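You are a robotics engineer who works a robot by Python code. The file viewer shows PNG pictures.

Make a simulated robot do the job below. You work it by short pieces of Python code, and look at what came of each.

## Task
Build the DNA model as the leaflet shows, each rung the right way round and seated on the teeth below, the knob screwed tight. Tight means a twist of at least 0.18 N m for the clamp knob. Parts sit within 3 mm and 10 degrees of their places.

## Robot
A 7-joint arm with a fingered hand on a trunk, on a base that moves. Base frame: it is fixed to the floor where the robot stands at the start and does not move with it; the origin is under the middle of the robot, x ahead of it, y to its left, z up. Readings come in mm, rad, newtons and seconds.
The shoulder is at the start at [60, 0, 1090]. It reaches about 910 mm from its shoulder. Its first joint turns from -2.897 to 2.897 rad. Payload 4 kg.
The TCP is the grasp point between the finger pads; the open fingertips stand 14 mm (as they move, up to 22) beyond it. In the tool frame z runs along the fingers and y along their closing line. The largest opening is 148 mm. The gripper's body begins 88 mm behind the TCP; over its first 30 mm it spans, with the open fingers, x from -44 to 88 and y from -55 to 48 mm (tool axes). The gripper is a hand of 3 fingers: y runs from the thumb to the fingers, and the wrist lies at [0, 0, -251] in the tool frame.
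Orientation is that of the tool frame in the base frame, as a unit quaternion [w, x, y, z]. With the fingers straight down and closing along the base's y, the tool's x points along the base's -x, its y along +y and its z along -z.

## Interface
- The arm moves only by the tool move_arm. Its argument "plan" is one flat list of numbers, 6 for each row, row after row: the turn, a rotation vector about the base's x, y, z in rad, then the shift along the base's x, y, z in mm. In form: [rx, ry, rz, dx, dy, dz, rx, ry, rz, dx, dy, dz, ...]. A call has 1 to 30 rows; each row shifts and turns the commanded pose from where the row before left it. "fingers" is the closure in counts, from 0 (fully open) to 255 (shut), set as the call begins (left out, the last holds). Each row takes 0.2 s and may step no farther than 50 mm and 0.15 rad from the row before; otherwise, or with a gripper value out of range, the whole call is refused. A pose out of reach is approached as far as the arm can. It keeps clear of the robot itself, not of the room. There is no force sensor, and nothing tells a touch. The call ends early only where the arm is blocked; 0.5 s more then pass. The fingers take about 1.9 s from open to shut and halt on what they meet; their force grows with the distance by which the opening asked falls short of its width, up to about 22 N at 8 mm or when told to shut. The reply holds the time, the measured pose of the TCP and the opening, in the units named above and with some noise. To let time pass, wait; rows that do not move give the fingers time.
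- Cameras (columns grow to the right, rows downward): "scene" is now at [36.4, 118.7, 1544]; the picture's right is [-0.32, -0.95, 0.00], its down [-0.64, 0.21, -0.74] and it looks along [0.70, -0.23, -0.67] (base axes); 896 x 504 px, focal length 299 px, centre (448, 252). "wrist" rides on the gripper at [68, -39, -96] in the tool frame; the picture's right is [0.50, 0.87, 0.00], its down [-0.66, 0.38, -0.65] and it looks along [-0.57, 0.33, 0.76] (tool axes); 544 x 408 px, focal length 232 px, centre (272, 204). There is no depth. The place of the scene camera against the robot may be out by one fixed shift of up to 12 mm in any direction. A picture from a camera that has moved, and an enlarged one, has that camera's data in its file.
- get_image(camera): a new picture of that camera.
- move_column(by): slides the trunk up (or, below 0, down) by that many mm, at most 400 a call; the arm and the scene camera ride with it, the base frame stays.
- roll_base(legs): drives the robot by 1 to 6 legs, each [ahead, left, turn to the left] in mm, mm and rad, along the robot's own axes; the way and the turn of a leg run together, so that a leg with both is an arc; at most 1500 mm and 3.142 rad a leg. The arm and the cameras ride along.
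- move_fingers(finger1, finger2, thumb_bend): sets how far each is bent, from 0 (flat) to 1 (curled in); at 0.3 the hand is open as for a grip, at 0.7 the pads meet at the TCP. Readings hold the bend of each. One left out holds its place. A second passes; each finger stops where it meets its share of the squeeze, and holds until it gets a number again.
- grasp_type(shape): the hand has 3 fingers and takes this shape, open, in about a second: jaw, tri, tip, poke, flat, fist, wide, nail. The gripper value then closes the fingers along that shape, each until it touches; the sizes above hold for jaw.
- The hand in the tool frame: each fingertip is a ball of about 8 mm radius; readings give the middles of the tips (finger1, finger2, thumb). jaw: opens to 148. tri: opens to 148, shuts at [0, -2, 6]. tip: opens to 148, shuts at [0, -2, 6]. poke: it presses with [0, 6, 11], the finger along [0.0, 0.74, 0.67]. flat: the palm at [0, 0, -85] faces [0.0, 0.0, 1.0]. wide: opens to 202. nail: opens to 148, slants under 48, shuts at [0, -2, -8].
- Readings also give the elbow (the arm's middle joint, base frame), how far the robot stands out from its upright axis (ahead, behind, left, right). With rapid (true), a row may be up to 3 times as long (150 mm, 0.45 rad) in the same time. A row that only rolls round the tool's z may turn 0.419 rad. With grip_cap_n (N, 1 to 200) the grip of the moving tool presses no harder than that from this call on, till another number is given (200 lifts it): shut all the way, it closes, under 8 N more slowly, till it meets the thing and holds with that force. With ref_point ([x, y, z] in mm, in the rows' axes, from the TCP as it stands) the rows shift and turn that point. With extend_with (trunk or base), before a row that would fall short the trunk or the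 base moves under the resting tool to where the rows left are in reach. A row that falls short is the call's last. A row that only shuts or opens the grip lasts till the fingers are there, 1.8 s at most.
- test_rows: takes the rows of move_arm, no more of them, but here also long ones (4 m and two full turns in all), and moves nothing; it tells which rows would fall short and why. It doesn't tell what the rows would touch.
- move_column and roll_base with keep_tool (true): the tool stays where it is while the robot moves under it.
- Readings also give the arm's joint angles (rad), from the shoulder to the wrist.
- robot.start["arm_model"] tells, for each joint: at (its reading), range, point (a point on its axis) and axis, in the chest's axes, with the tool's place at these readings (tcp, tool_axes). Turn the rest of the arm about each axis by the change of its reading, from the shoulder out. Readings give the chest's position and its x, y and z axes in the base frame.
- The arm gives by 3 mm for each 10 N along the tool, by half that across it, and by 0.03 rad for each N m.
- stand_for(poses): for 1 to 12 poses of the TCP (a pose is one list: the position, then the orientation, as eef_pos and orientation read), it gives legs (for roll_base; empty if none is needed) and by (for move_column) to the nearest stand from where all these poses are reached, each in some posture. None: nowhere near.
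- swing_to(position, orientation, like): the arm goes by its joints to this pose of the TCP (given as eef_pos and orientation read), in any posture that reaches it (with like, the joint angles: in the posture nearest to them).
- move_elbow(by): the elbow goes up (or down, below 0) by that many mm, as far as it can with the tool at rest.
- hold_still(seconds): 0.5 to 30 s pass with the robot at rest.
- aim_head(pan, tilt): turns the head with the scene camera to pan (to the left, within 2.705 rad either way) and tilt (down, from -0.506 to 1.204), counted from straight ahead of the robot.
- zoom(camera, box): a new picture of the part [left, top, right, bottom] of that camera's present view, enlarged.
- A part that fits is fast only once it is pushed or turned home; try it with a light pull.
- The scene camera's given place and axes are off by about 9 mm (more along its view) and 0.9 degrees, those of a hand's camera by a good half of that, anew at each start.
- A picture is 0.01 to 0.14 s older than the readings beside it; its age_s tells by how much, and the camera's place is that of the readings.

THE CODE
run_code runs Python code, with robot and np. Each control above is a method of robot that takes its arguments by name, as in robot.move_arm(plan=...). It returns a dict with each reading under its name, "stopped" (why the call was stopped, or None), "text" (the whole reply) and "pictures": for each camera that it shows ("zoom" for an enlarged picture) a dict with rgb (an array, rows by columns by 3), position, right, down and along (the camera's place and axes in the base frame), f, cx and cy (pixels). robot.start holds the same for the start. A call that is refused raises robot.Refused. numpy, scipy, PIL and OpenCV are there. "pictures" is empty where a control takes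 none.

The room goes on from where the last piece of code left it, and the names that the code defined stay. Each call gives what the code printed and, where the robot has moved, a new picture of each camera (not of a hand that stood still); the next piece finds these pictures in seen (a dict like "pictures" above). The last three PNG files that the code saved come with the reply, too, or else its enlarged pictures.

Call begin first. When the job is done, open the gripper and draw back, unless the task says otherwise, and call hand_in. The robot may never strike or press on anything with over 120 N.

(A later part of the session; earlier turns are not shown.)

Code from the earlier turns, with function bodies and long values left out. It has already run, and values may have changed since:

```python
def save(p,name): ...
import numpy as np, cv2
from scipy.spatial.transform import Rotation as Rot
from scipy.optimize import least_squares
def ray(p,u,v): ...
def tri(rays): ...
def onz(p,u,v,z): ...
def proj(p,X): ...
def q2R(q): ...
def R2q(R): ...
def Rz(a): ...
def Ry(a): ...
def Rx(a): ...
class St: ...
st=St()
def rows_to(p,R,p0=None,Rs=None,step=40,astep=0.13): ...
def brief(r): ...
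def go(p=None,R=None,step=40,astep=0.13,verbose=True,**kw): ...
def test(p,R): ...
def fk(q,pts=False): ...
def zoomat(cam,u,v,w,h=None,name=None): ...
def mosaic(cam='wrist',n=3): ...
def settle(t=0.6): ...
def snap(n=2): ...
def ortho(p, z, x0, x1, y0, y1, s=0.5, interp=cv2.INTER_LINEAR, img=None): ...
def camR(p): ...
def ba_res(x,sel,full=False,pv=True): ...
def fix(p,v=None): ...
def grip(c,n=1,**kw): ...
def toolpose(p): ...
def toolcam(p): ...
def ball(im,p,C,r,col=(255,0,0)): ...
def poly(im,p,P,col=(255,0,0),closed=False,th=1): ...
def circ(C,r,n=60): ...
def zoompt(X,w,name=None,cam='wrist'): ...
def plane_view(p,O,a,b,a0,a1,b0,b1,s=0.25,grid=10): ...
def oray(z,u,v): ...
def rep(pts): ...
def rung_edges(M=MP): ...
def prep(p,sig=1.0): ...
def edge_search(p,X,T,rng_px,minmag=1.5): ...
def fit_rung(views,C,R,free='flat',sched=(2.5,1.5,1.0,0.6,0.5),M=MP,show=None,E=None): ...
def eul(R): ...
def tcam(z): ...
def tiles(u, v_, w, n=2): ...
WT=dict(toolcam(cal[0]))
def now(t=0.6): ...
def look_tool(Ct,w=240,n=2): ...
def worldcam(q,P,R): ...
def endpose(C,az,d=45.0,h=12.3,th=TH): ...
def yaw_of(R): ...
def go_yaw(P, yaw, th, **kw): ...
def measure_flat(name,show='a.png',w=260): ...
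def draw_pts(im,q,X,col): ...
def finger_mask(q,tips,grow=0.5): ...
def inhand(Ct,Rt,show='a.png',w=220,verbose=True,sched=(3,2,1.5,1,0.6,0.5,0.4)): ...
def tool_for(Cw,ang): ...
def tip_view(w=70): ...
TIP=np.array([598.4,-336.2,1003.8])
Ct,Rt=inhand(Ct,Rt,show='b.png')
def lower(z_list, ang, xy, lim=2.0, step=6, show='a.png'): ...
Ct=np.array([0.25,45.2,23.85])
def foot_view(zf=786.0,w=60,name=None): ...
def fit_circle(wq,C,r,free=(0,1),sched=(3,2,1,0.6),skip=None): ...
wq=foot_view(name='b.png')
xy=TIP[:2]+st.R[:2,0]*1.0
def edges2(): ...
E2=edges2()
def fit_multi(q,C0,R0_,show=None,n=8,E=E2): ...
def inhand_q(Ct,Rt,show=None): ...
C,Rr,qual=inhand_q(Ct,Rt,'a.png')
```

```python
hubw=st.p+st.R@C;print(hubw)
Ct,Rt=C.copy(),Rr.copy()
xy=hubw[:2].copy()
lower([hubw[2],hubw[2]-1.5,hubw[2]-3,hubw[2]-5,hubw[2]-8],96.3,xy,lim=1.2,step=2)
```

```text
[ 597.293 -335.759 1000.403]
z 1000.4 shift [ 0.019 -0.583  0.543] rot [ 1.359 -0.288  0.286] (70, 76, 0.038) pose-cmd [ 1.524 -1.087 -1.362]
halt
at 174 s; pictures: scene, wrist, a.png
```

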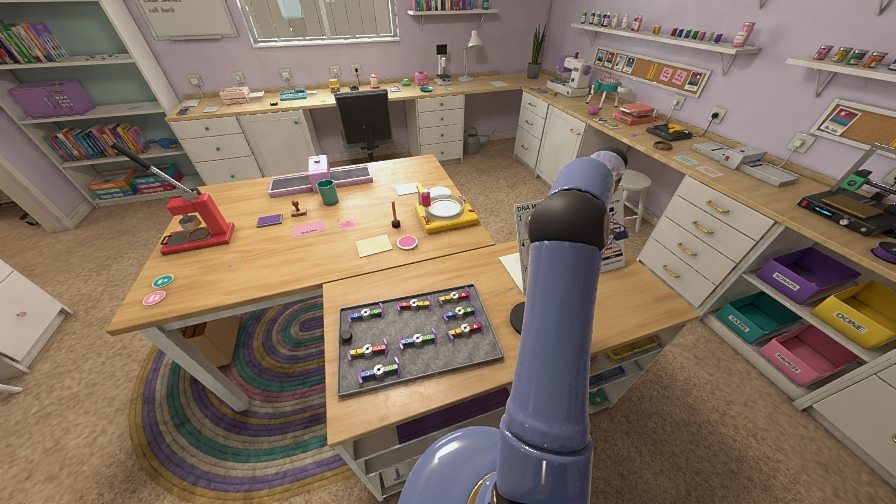

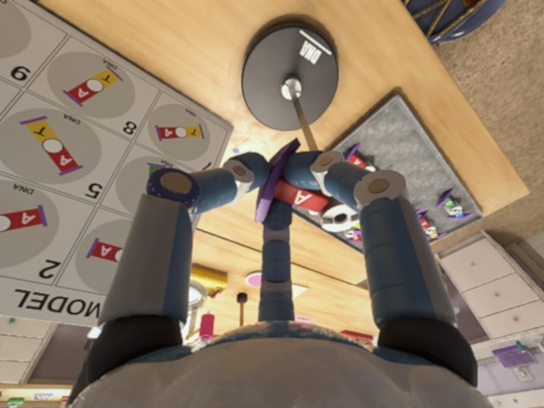

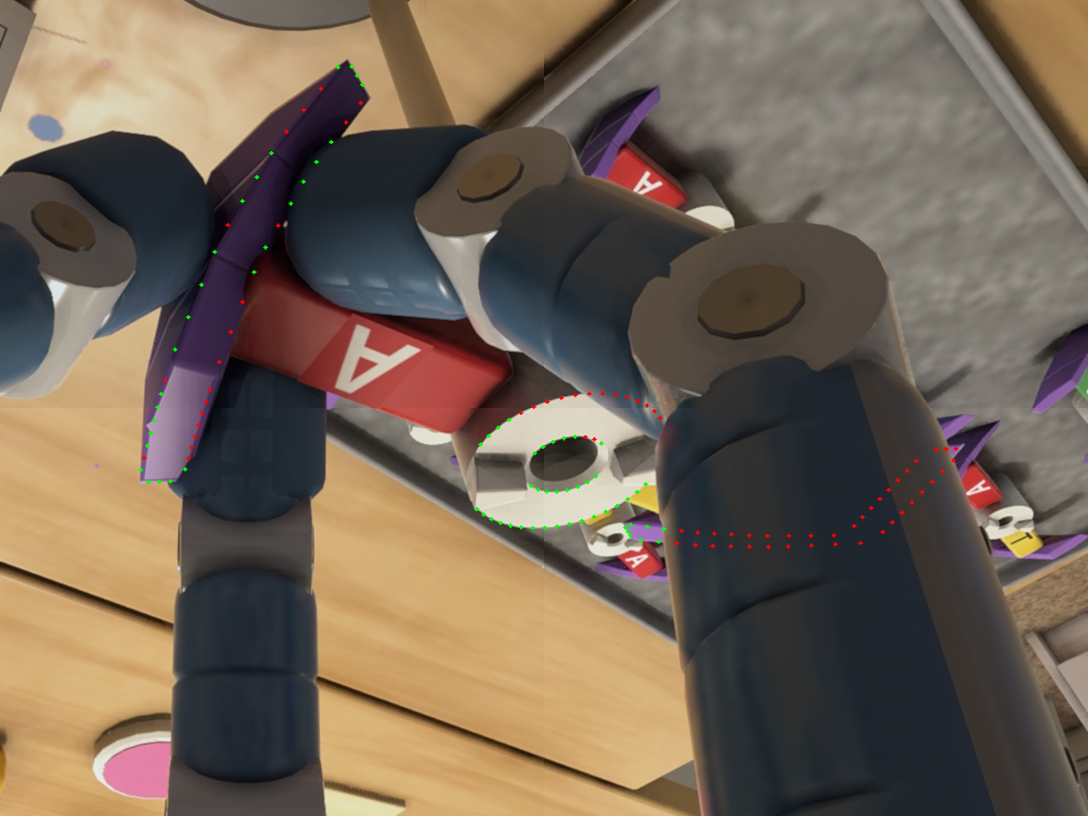

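```python
def relevel():
    global Ct,Rt
    Ct,Rt=st.track[0].copy(),st.track[1].copy();return st.p+st.R@Ct
hubw=relevel();print(hubw);xy=hubw[:2].copy()
lower([hubw[2],hubw[2]-1.5,hubw[2]-3,hubw[2]-5,hubw[2]-8],96.3,xy,lim=1.5,step=2)
```

```text
[ 597.341 -336.286  999.808]
z 999.8 shift [-0.22   0.171 -0.092] rot [-0.118  0.318  0.29 ] (69, 75, 0.047) pose-cmd [ 2.67   0.077 -0.748]
z 998.3 shift [-0.381  0.786 -0.943] rot [-1.711  0.275  0.21 ] (69, 77, 0.046) pose-cmd [ 2.617 -0.44  -1.168]
halt
at 176 s; pictures: scene, wrist, a.png
```

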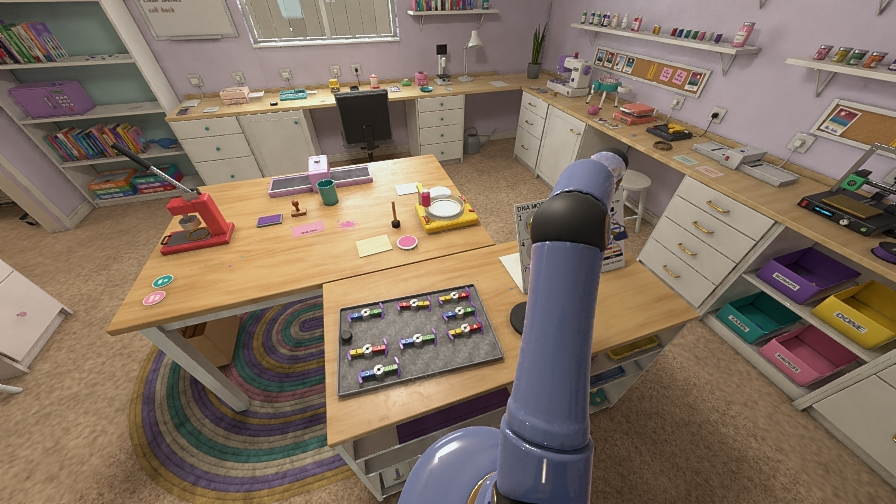

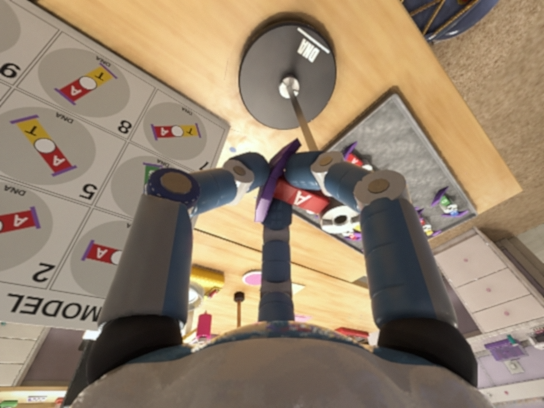

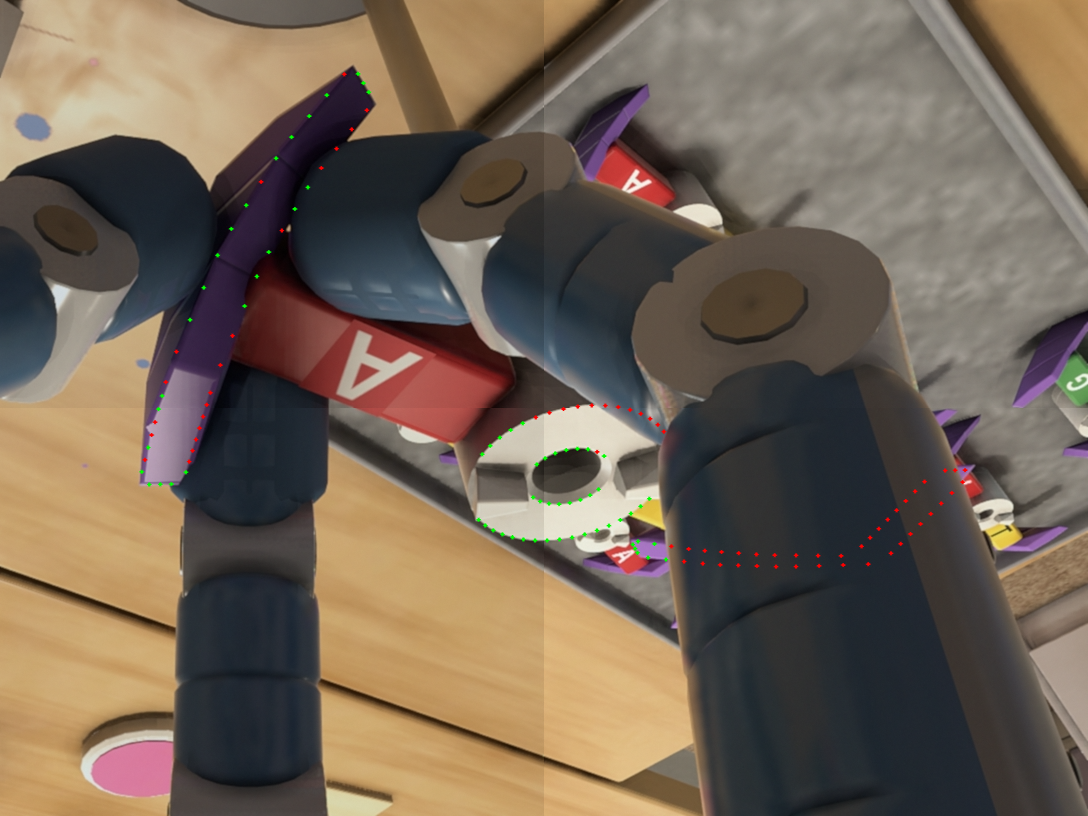

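```python
def rod_plane(xy,z0,z1,w=110,show=None):
    # plane through the camera that holds the rod's axis, in the tool frame
    zs=np.linspace(z0,z1,50);A=(np.c_[np.full(50,xy[0]),np.full(50,xy[1]),zs]-st.p)@st.R
    uv=proj(WT,A[[0,-1]]);c=uv.mean(0);w=max(w,abs(uv[1]-uv[0])[1]*1.5)
    q=tcam(tiles(c[0],c[1],w,2));q['mask']=finger_mask(q,st.tips,grow=0.5)
    ax=st.R[2];n0=np.cross(ax,A[0]-q['position']);n0/=np.linalg.norm(n0);rr=3.9
    x=np.zeros(3);tt=np.linspace(-1,1,50)[:,None]
    for mm in (3.5,2,1,0.6):
        obs=[]
        for s_ in (-1,1):
            X=A+n0*(x[0]+x[1]*tt+s_*(rr+x[2]));sc=q['f']/((A[25]-q['position'])@q['along'])
            obs.append((s_,)+edge_search(q,X,np.tile(ax,(50,1)),max(2,mm*sc)))
        def res(x): return np.concatenate([(((proj(q,A+n0*(x[0]+x[1]*tt+s_*(rr+x[2])))-qq)*n).sum(1)/sc)[ok] for s_,qq,n,ok in obs])
        x=least_squares(res,x,loss='cauchy',f_scale=max(0.1,mm/5)).x
    e=res(x);X=A+n0*(x[0]+x[1]*tt);n=np.cross(X[-1]-X[0],X[0]-q['position']);n/=np.linalg.norm(n)
    if show:
        im=q['rgb'].copy()
        for s_ in(-1,1): draw_pts(im,q,X+n0*s_*(rr+x[2]),(0,255,0))
        save({'rgb':im},show)
    return n,q['position'],x,(int((abs(e)<0.2).sum()),len(e))
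P,R=tool_for([xy[0],xy[1],1002],96.3);go(P,R);now()
C,Rr,qual=inhand_q(Ct,Rt);print(C,np.degrees(Rot.from_matrix(Rr@Rt.T).as_rotvec()),qual)
n,o,x,ql=rod_plane(TIP[:2],800,955,show='a.png');print(n,x,ql,'hub off plane',(C-o)@n,'n world',st.R@n)
print(fit_circle(foot_view(),np.r_[TIP[:2],786],13,skip=96), st.p+st.R@C)
```

```text
err [ 1.568  0.197 -0.555] ang [-0.023 -0.248  0.306] j [0.461, 0.77, -0.518, 1.119, 0.429, 1.433, -2.641] open 15.9 chest z 1089.0
[-0.22  45.607 23.101] [ 0.092 -0.041  0.496] (60, 69, 0.05)
[0.817 0.573 0.057] [ 0.268 -0.204  0.071] (92, 92) hub off plane 0.6491663671362884 n world [-0.879  0.477  0.003]
(array([ 597.823, -336.456,  786.   ]), (47, 47)) [ 597.84  -335.995 1001.812]
at 177 s; pictures: scene, wrist, a.png
```

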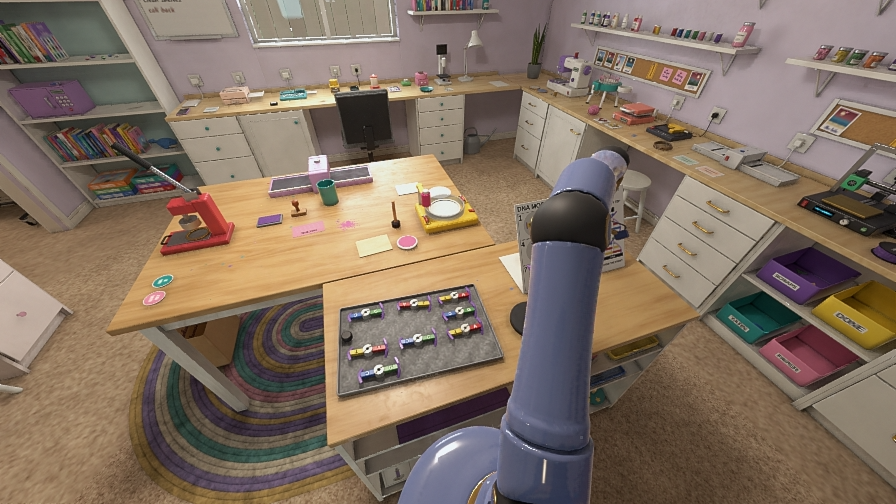

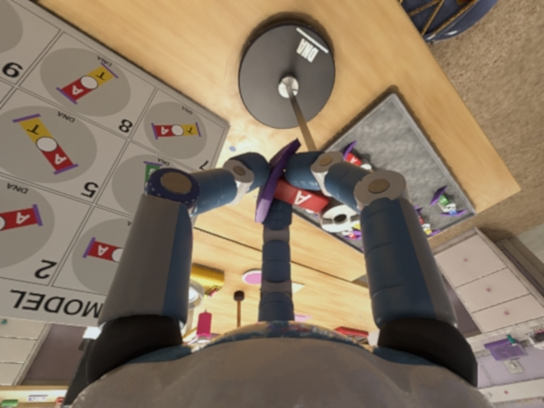

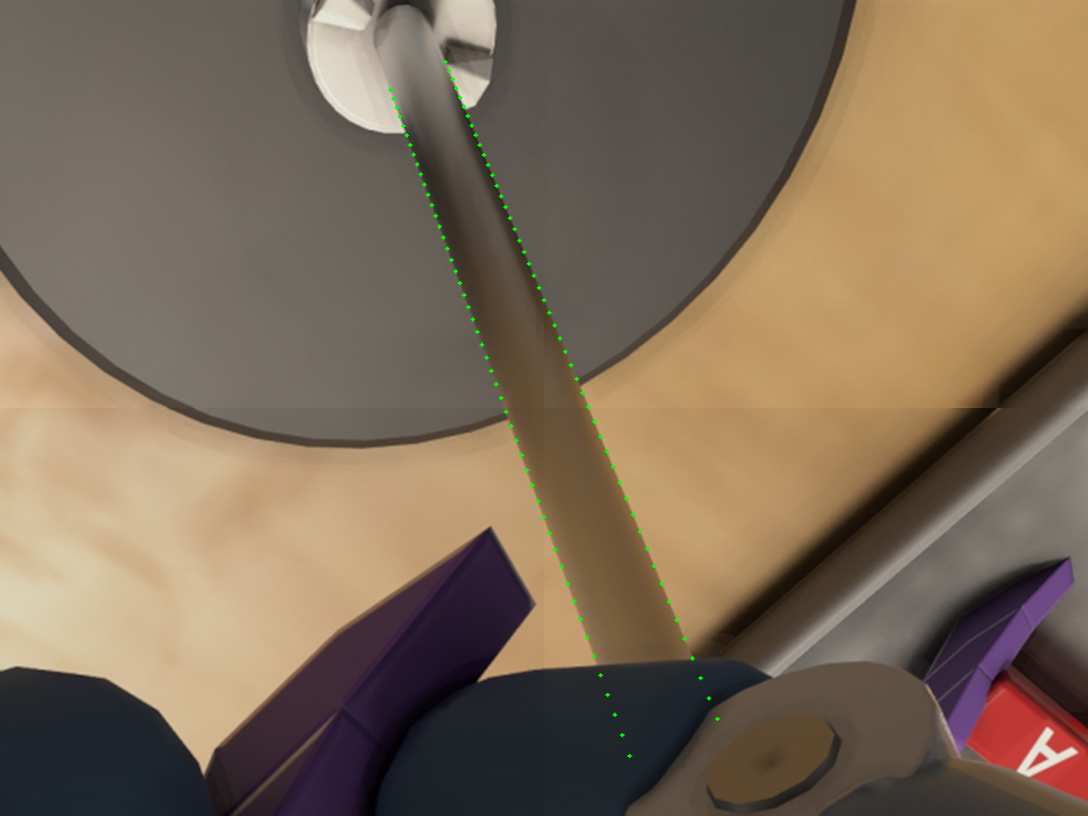

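```python
hubw=relevel();xy=np.array([597.95,-337.0])
lower([1002,1000,998.5,997,995,992,988],96.3,xy,lim=1.5,step=2)
```

```text
z 1002 shift [ 0.552 -0.103  0.008] rot [ 0.318  0.217 -0.391] (64, 72, 0.056) pose-cmd [ 0.408 -0.81  -1.232]
z 1000 shift [ 0.578 -0.131 -0.006] rot [ 0.337  0.175 -0.412] (68, 72, 0.048) pose-cmd [ 1.322 -0.349 -0.109]
z 998.5 shift [ 0.555 -0.03   0.144] rot [ 0.356  0.189 -0.487] (67, 71, 0.043) pose-cmd [ 2.129 -0.099 -0.469]
z 997 shift [0.59  0.004 0.218] rot [ 0.419  0.259 -0.55 ] (64, 71, 0.048) pose-cmd [ 1.19  -1.516 -1.268]
z 995 shift [ 0.719 -0.097  0.112] rot [ 0.477  0.275 -0.602] (66, 71, 0.055) pose-cmd [ 1.809 -1.277 -0.668]
z 992 shift [ 0.804  0.143 -0.027] rot [-0.18   0.038 -0.991] (66, 74, 0.04) pose-cmd [ 0.71  -0.905  0.09 ]
z 988 shift [ 0.942  0.234 -0.322] rot [-0.502  0.041 -1.15 ] (67, 73, 0.049) pose-cmd [ 1.199  0.012 -1.174]
at 186 s; pictures: scene, wrist, a.png
```

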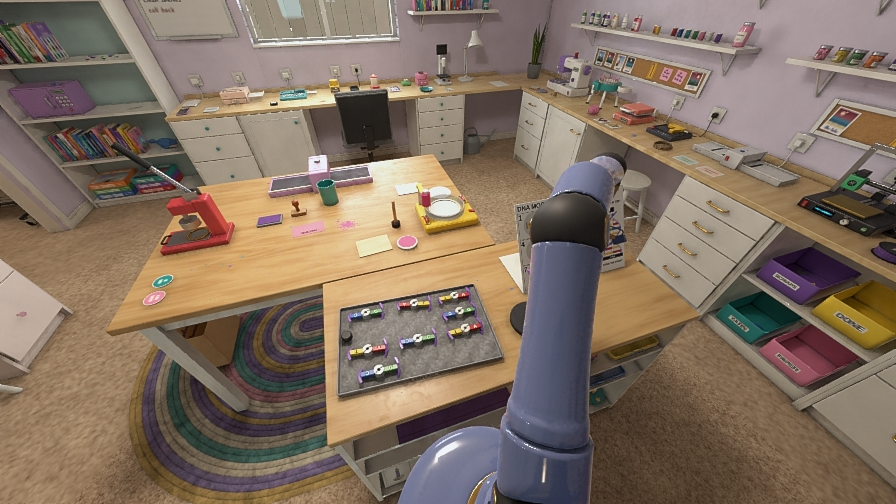

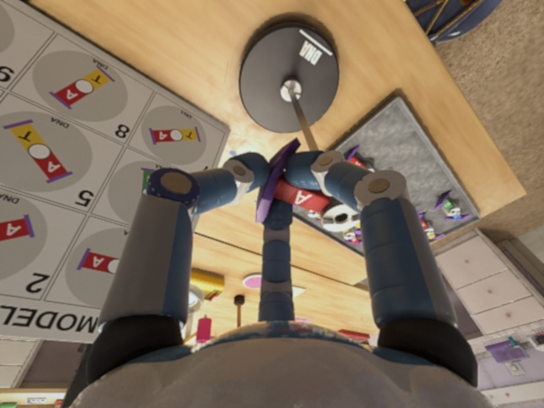

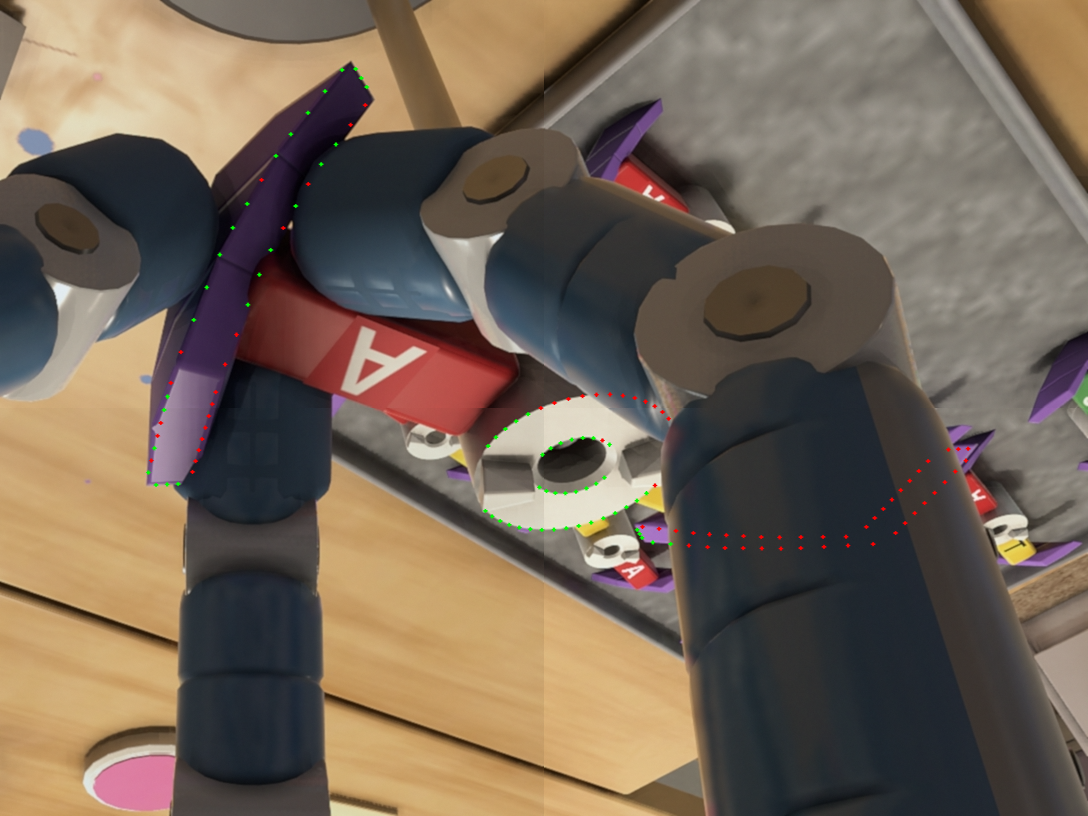

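```python
def lower2(z_list,ang,lim=2.0,step=6,gain=0.7,show='a.png',foot=None):
    global xy
    for z in z_list:
        P,R=tool_for([xy[0],xy[1],z],ang);r=go(P,R,step=step,verbose=False);now(0.5)
        C,Rr,qual=inhand_q(Ct,Rt,show=show)
        dr=np.degrees(Rot.from_matrix(Rr@Rt.T).as_rotvec());sh=(C+Rr@[0,0,14])-(Ct+Rt@[0,0,14])
        s=''
        if foot: s=fit_circle(foot_view(foot[0],w=60),np.r_[xy,foot[0]],13,skip=foot[1])
        print('z',round(z,1),'xy',xy.round(2),'shift',sh.round(2),'rot',dr.round(2),qual,'pose-cmd',(st.P-st.p).round(1),s)
        if np.linalg.norm(dr[:2])>lim or np.linalg.norm(sh)>2.0 or r['stopped'] or qual[0]<35: print('halt');return False
        xy=xy+gain*(st.R@sh)[:2]
    return True
Ct=Ct+[0.4,0,0]; xy=np.array([597.0,-336.9])
lower2([988,982,974,964,950,935],96.3,step=4,foot=(786,96))
```

```text
z 988 xy [ 597.  -336.9] shift [ 0.07 -0.11 -0.52] rot [-0.45 -0.01 -0.4 ] (71, 76, 0.048) pose-cmd [ 1.8 -0.8 -0.8] (array([ 597.394, -335.88 ,  786.   ]), (47, 47))
z 982 xy [ 596.96 -337.02] shift [ 1.1  -1.41 -4.72] rot [-3.55  4.74 -0.69] (42, 46, 0.077) pose-cmd [ 1.2  0.1 -0.5] (array([ 597.55 , -337.265,  786.   ]), (46, 47))
halt
at 188 s; pictures: scene, wrist, a.png
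```

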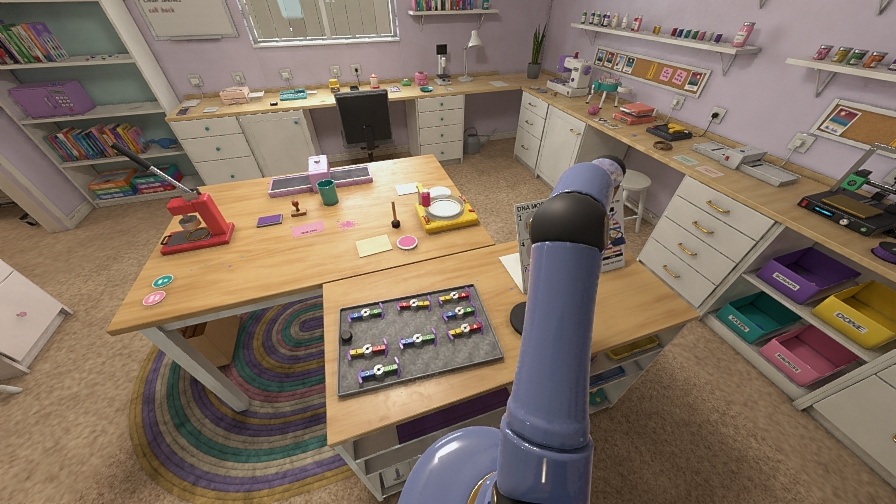

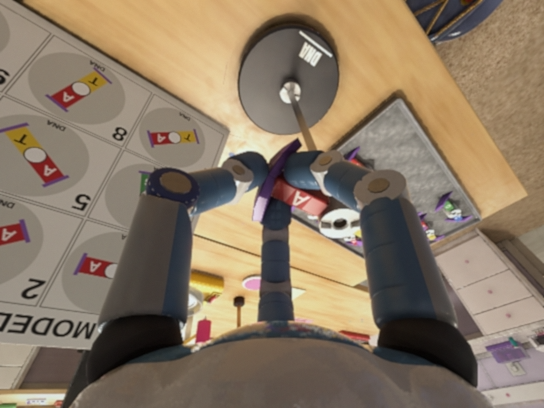

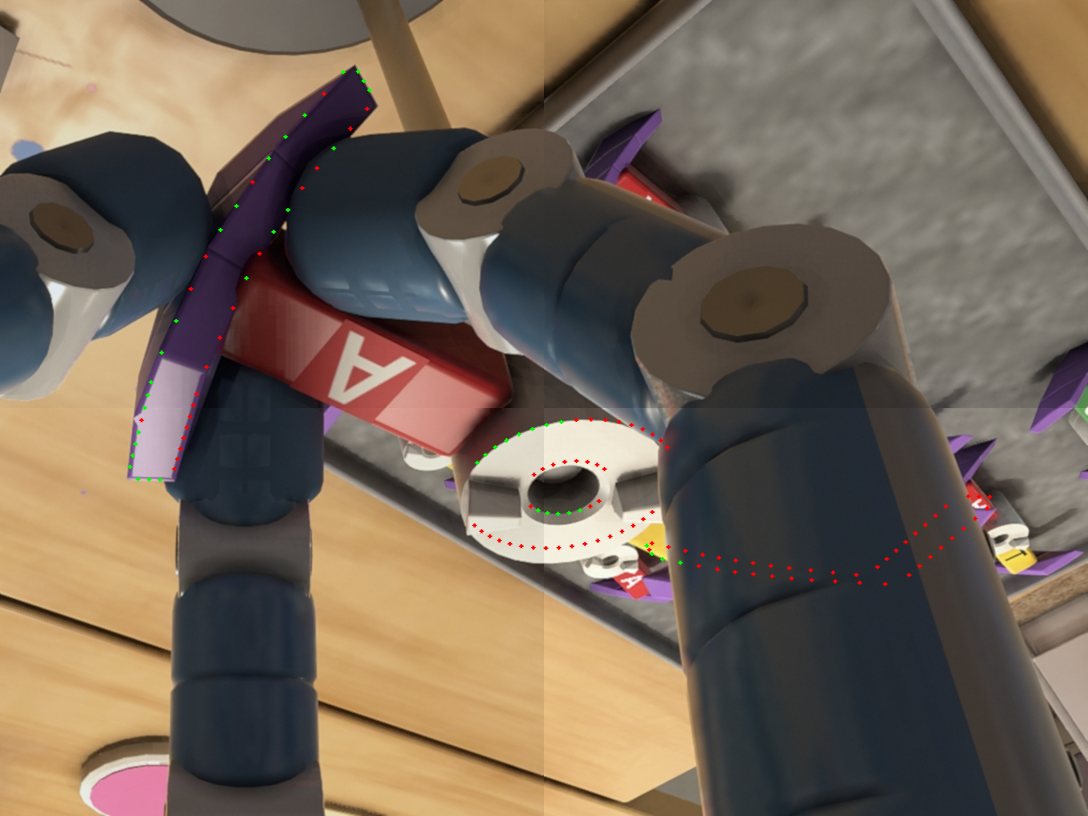

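```python
def fit_wide(q,C0,R0_,show=None):
    best=None
    for px in (-9,-6,-3,0,3):
        dR=Rx(px);piv=np.array([0,5,6.])
        C,R,qual=fit_multi(q,piv+dR@(C0-piv),dR@R0_,n=3)
        if best is None or qual[0]>best[2][0]: best=(C,R,qual)
    return fit_multi(q,best[0],best[1],show=show,n=6)
C,Rr,qual=fit_wide(st.q,Ct,Rt,'a.png');st.track=(C,Rr)
print(C-Ct,np.degrees(Rot.from_matrix(Rr@Rt.T).as_rotvec()),qual,'bottom',st.p+st.R@C,'top',st.p+st.R@(C+Rr@[0,0,22]),'h17',st.p+st.R@(C+Rr@[0,0,17]))
n,o,x,ql=rod_plane(TIP[:2],800,945);print(x,ql,'off plane',[(C+Rr@[0,0,h]-o)@n for h in (0,17,22)],st.R@n)
uv=proj(WT,C+Rr@[0,0,20]);z=zoomat('wrist',uv[0],uv[1],50);save({'rgb':np.clip((z['rgb']/255.)**0.55*255,0,255).astype(np.uint8)},'b.png')
```

```text
[-0.521  1.001 -5.051] [-6.756 -0.078  0.011] (67, 75, 0.035) bottom [ 597.382 -336.567  987.139] top [ 597.676 -339.138 1008.986] h17 [ 597.609 -338.554 1004.021]
[ 0.167 -0.101  0.084] (83, 84) off plane [np.float64(0.7203712322871347), np.float64(-0.38638353240101975), np.float64(-0.7118996396622317)] [-0.884  0.468  0.001]
at 188 s; pictures: a.png, b.png
```

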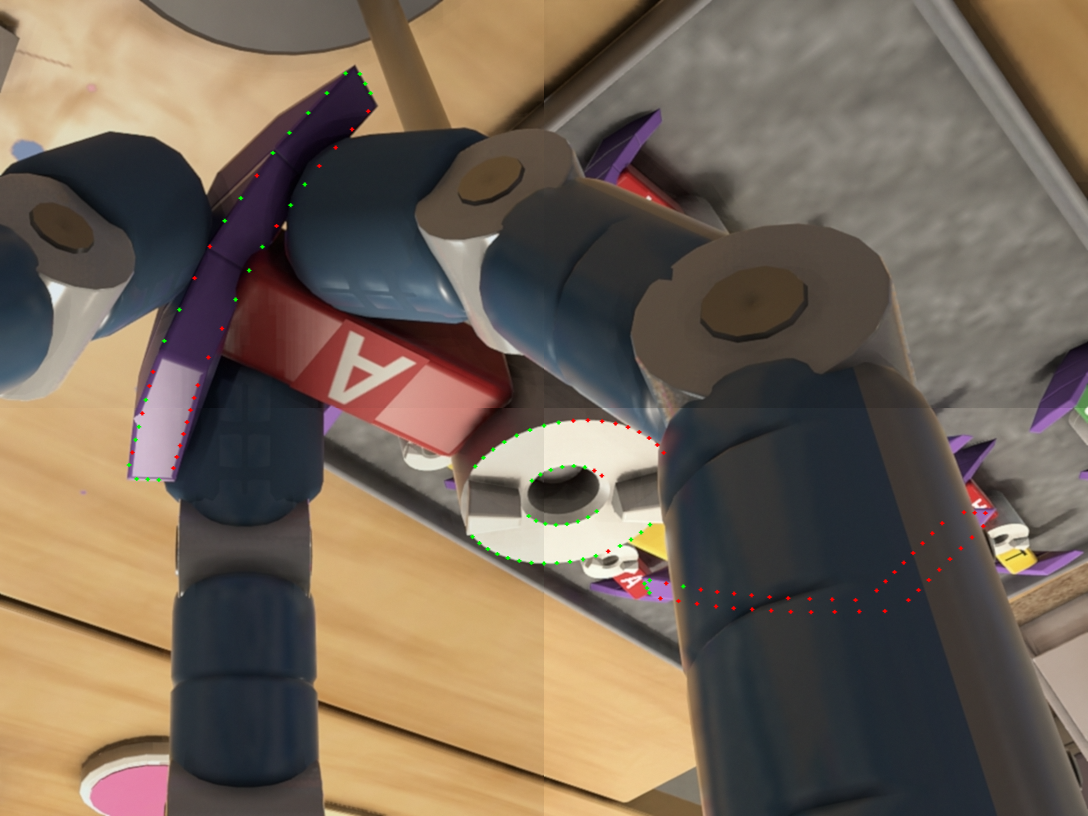

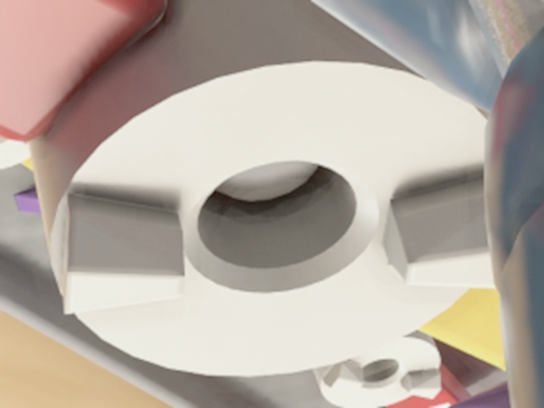

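```python
def status(show=None,wide=False):
    now(0.5);q=look_tool(Ct+Rt@[0,0,11],220);q['mask']=finger_mask(q,st.tips,grow=-1.0);st.q=q
    C,Rr,qual=fit_multi(q,*st.track,show=show)
    if qual[0]<50 or wide: C,Rr,qual=fit_wide(q,*st.track,show)
    st.track=(C,Rr);up=st.R@Rr[:,2];e=st.R@Rr[:,0];e[2]=0;e/=np.linalg.norm(e);s_=np.array([e[1],-e[0],0])
    print('bottom',(st.p+st.R@C).round(2),'h14',(st.p+st.R@(C+Rr@[0,0,14])).round(2),'droop %.2f roll %.2f yaw %.1f'%(np.degrees(up@e),np.degrees(up@s_),eul(st.R@Rr)[0]),'in tool',(C+Rr@[0,0,14]).round(2),'lean %.2f'%np.degrees(Rr[1,2]),qual)
    return C,Rr
for i in range(3):
    go(st.p+[0,0,2.5],verbose=False);status(wide=True)
```

```text
bottom [ 597.33 -336.58  987.45] h14 [ 597.51 -337.6  1001.42] droop -4.25 roll 0.28 yaw 96.3 in tool [-0.45 46.96  6.23] lean 2.50 (67, 76, 0.038)
bottom [ 597.95 -337.06  987.11] h14 [ 598.03 -337.1  1001.11] droop -0.16 roll 0.29 yaw 95.4 in tool [-1.   47.06  9.08] lean 6.58 (70, 78, 0.045)
bottom [ 597.78 -337.98  987.96] h14 [ 597.69 -337.39 1001.94] droop 2.42 roll -0.14 yaw 95.3 in tool [-0.61 46.62 10.7 ] lean 9.15 (72, 74, 0.049)
at 191 s; pictures: scene, wrist, 610_zoom.png, 611_zoom.png, 612_zoom.png
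```

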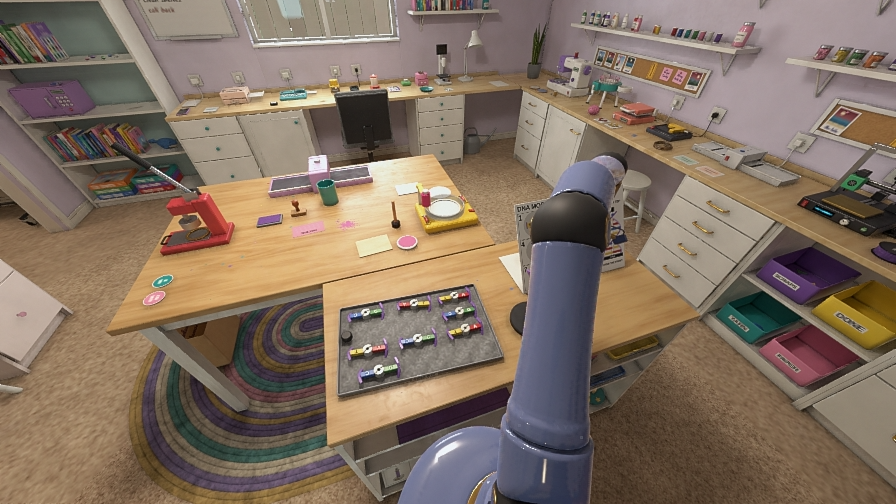

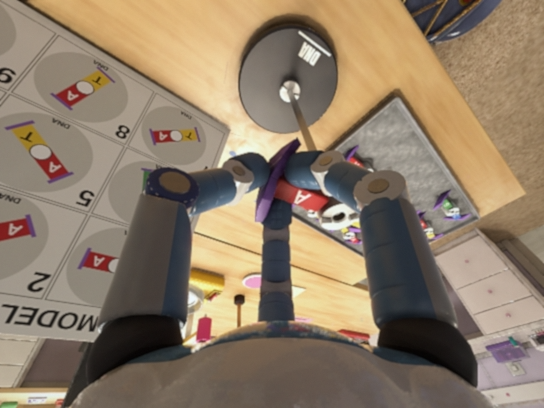

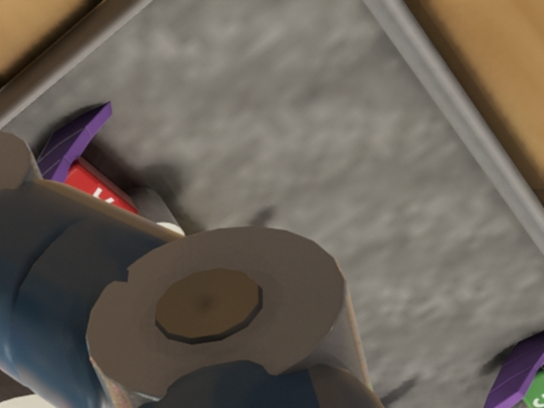

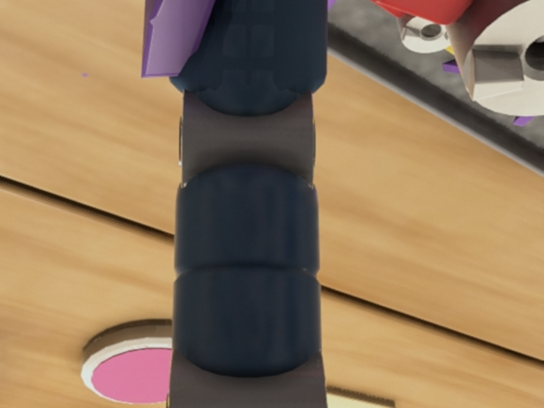

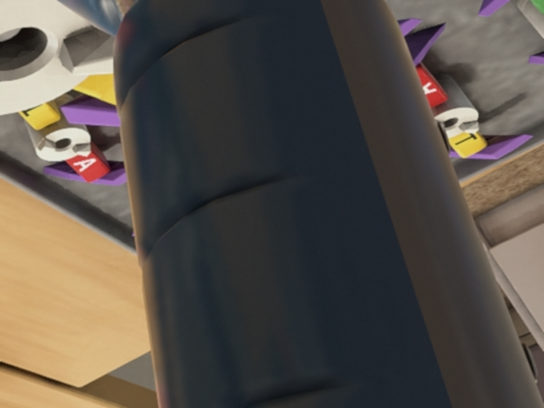

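```python
for i in range(4):
    go(st.p+[0,0,-1.5],verbose=False);C,Rr=status(show='a.png')
    if np.degrees(Rr[1,2])<6.0: print('halt');break
```

```text
bottom [ 597.6  -337.48  987.71] h14 [ 597.47 -337.27 1001.71] droop 0.92 roll -0.43 yaw 95.6 in tool [-0.42 46.91  9.46] lean 7.66 (68, 73, 0.049)
bottom [ 597.6  -336.31  986.9 ] h14 [ 597.39 -336.54 1000.9 ] droop -0.87 roll -0.93 yaw 96.1 in tool [-0.44 47.72  8.86] lean 5.89 (62, 69, 0.045)
halt
at 193 s; pictures: scene, wrist, a.png
```

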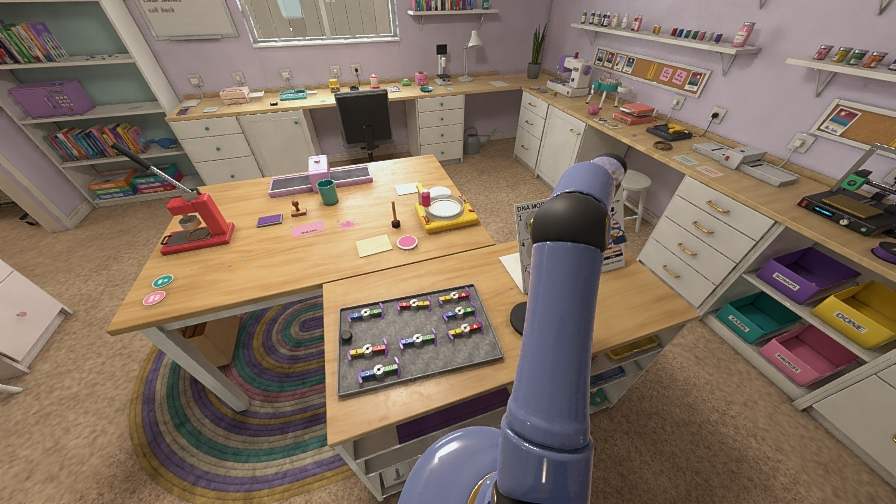

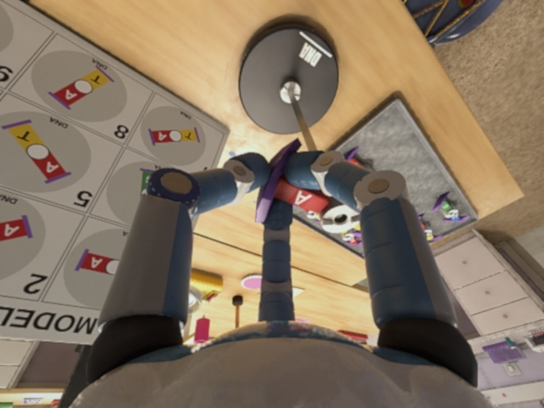

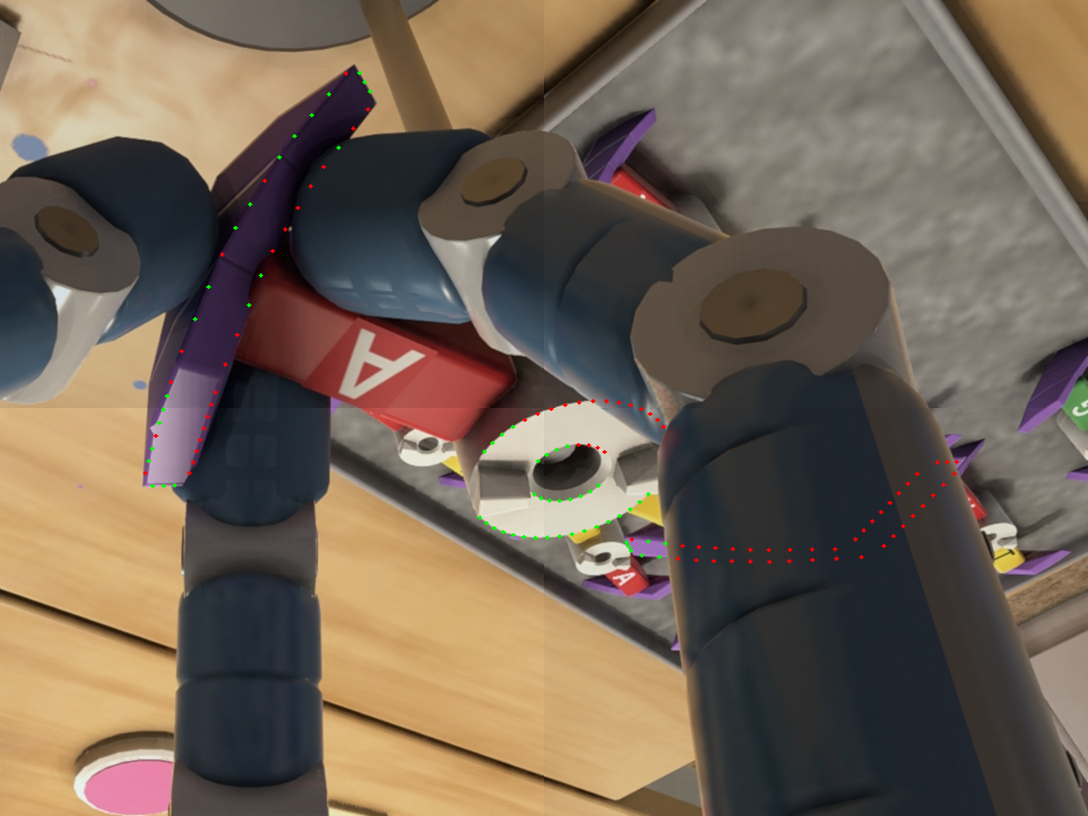

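```python
def hole_view(h=None,name='b.png'):
    C,Rr=st.track;uv=proj(WT,C+Rr@[0,0,20]);z=tcam(zoomat('wrist',uv[0],uv[1],36));im=np.clip((z['rgb']/255.)**0.5*255,0,255).astype(np.uint8)
    if h is not None: poly(im,z,C+circ([0,0,h],2.85)@Rr.T)
    poly(im,z,C+circ([0,0,22],5.35)@Rr.T,(0,255,0))
    return im
ims=[hole_view(16.5)]
ey=st.R[:,1]*[1,1,0]
for i in range(3):
    go(st.p-ey*0.5,verbose=False);C,Rr=status();ims.append(hole_view(TIP[2]-(st.p+st.R@C)[2]))
    if np.degrees(Rr[1,2])>7.5: break
save({'rgb':np.hstack(ims)},'a.png')
```

```text
bottom [ 597.53 -337.03  987.  ] h14 [ 597.36 -337.23 1001.  ] droop -0.72 roll -0.80 yaw 96.1 in tool [-0.32 47.56  8.73] lean 6.04 (66, 72, 0.052)
bottom [ 597.27 -337.41  987.36] h14 [ 597.09 -337.73 1001.35] droop -1.18 roll -0.90 yaw 96.5 in tool [ 0.01 47.63  8.38] lean 5.58 (65, 69, 0.044)
bottom [ 597.24 -337.86  987.44] h14 [ 597.05 -338.21 1001.43] droop -1.31 roll -0.94 yaw 96.6 in tool [ 0.1  47.66  8.31] lean 5.45 (62, 69, 0.045)
at 196 s; pictures: scene, wrist
```

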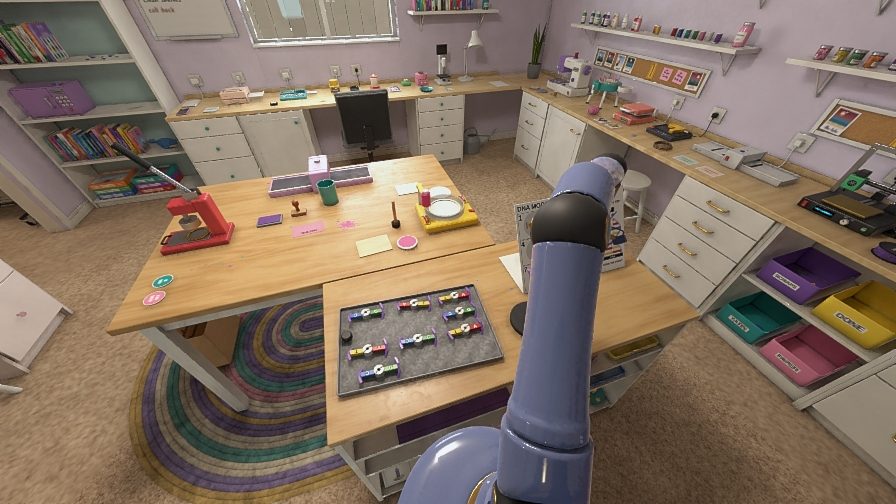

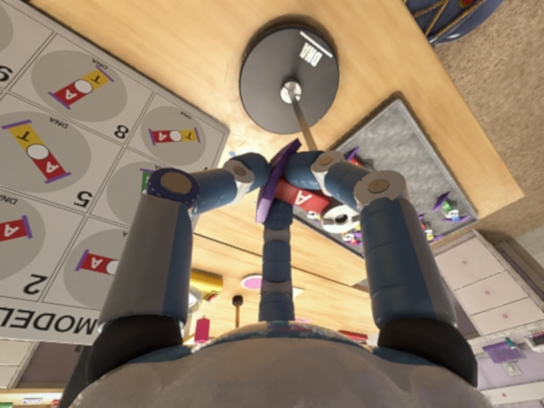

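View /workdir/runs/start0/a.png

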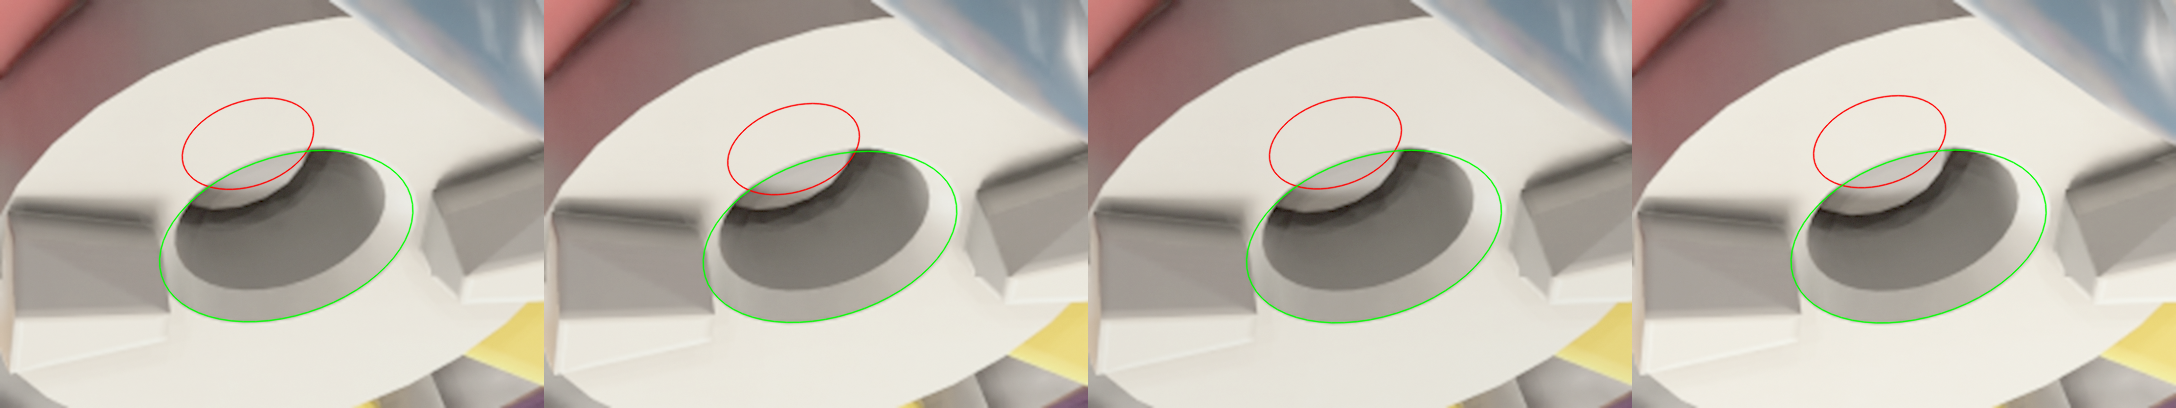

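```python
def offplane():
    C,Rr=st.track;n,o,x,ql=rod_plane(TIP[:2],800,945);f=fit_circle(foot_view(),np.r_[TIP[:2],786],13,skip=96)
    print('   off plane h0,4,17',np.round([(C+Rr@[0,0,h]-o)@n for h in (0,4,17)],2),'rod x',x.round(2),'foot',f[0].round(2))
offplane()
go(st.p+ey*1.2,verbose=False);status();offplane();ims=[hole_view(TIP[2]-(st.p+st.R@st.track[0])[2])]
ex=st.R[:,0]*[1,1,0]
for i in range(2):
    go(st.p-ex*0.6,verbose=False);C,Rr=status();offplane();ims.append(hole_view(TIP[2]-(st.p+st.R@C)[2]))
    if np.degrees(Rr[1,2])>7.5: break
save({'rgb':np.hstack(ims)},'a.png')
```

```text
off plane h0,4,17 [0.51 0.52 0.56] rod x [ 0.07 -0.2   0.09] foot [ 597.84 -336.87  786.  ]
bottom [ 597.16 -336.09  987.14] h14 [ 597.19 -336.57 1001.13] droop -1.97 roll -0.11 yaw 96.9 in tool [-0.24 48.04  8.66] lean 4.79 (61, 66, 0.038)
   off plane h0,4,17 [0.75 0.69 0.49] rod x [ 0.72 -0.2   0.06] foot [ 597.74 -335.68  786.  ]
bottom [ 597.65 -337.17  986.  ] h14 [ 597.5  -337.05 1000.  ] droop 0.55 roll -0.56 yaw 96.7 in tool [ 0.12 47.4   9.72] lean 7.29 (63, 68, 0.038)
   off plane h0,4,17 [0.16 0.23 0.44] rod x [ 0.41 -0.23  0.07] foot [ 597.97 -335.85  786.  ]
bottom [ 597.77 -337.28  985.58] h14 [ 597.67 -337.1   999.57] droop 0.78 roll -0.32 yaw 97.3 in tool [ 0.57 47.27 10.13] lean 7.52 (63, 71, 0.045)
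   off plane h0,4,17 [0.15 0.21 0.42] rod x [ 0.3  -0.25  0.07] foot [ 597.92 -336.16  786.  ]
at 199 s; pictures: scene, wrist, a.png
```

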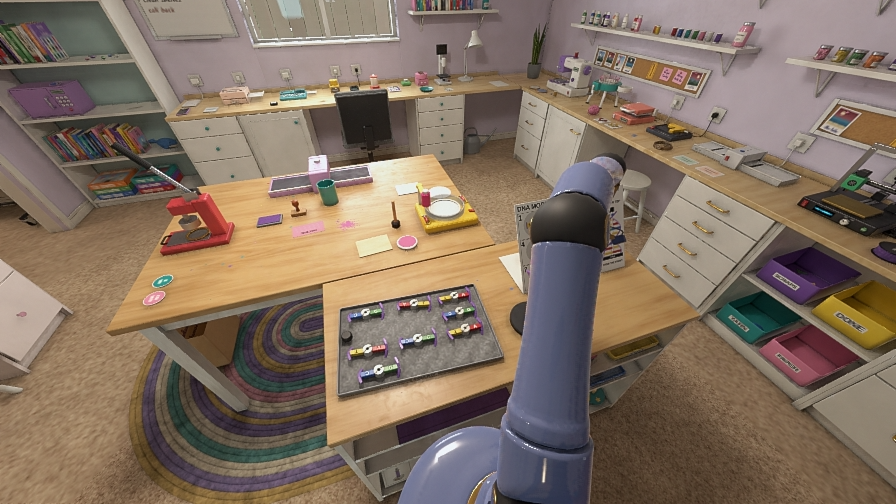

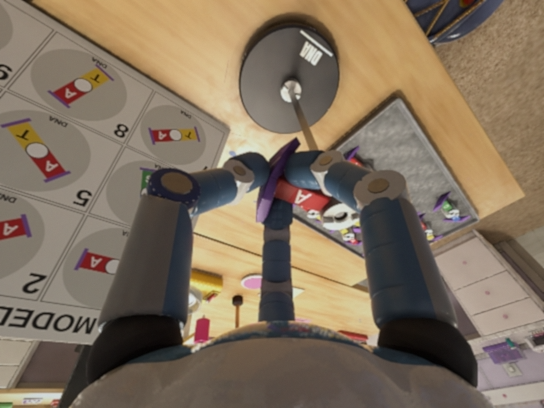

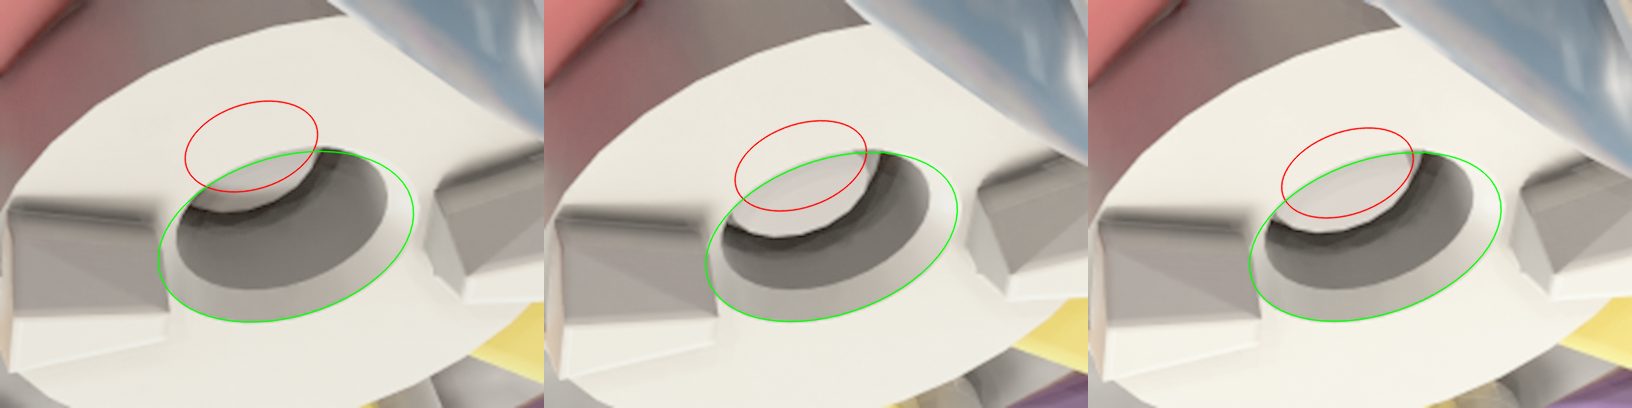

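```python
def descend(dzs,lim=2.5,step=4,lean0=7.6,x0=0.15,gain=0.5):
    for dz in dzs:
        r=go(st.p+[0,0,-dz],step=step,verbose=False);C,Rr=status(show='a.png')
        if r['stopped'] or abs(np.degrees(Rr[1,2])-lean0)>lim: print('halt');return False
        sx=(C+Rr@[0,0,14])[0]-x0
        if abs(sx)>0.3: go(st.p+st.R[:,0]*[1,1,0]*np.clip(sx*gain,-0.5,0.5),verbose=False)
    return True
descend([2,2,3,4,6,8,10])
```

```text
bottom [ 597.6  -337.11  984.86] h14 [ 597.46 -337.24  998.86] droop -0.48 roll -0.63 yaw 97.3 in tool [ 0.78 47.32  8.83] lean 6.26 (65, 72, 0.048)
bottom [ 597.71 -337.14  983.5 ] h14 [ 597.64 -337.47  997.5 ] droop -1.30 roll -0.42 yaw 96.9 in tool [ 0.31 47.14  8.18] lean 5.45 (69, 73, 0.044)
bottom [ 597.44 -336.94  980.71] h14 [ 597.44 -337.4   994.7 ] droop -1.86 roll -0.24 yaw 97.3 in tool [ 0.49 47.26  7.99] lean 4.89 (66, 74, 0.041)
halt
at 202 s; pictures: scene, wrist, a.png
```

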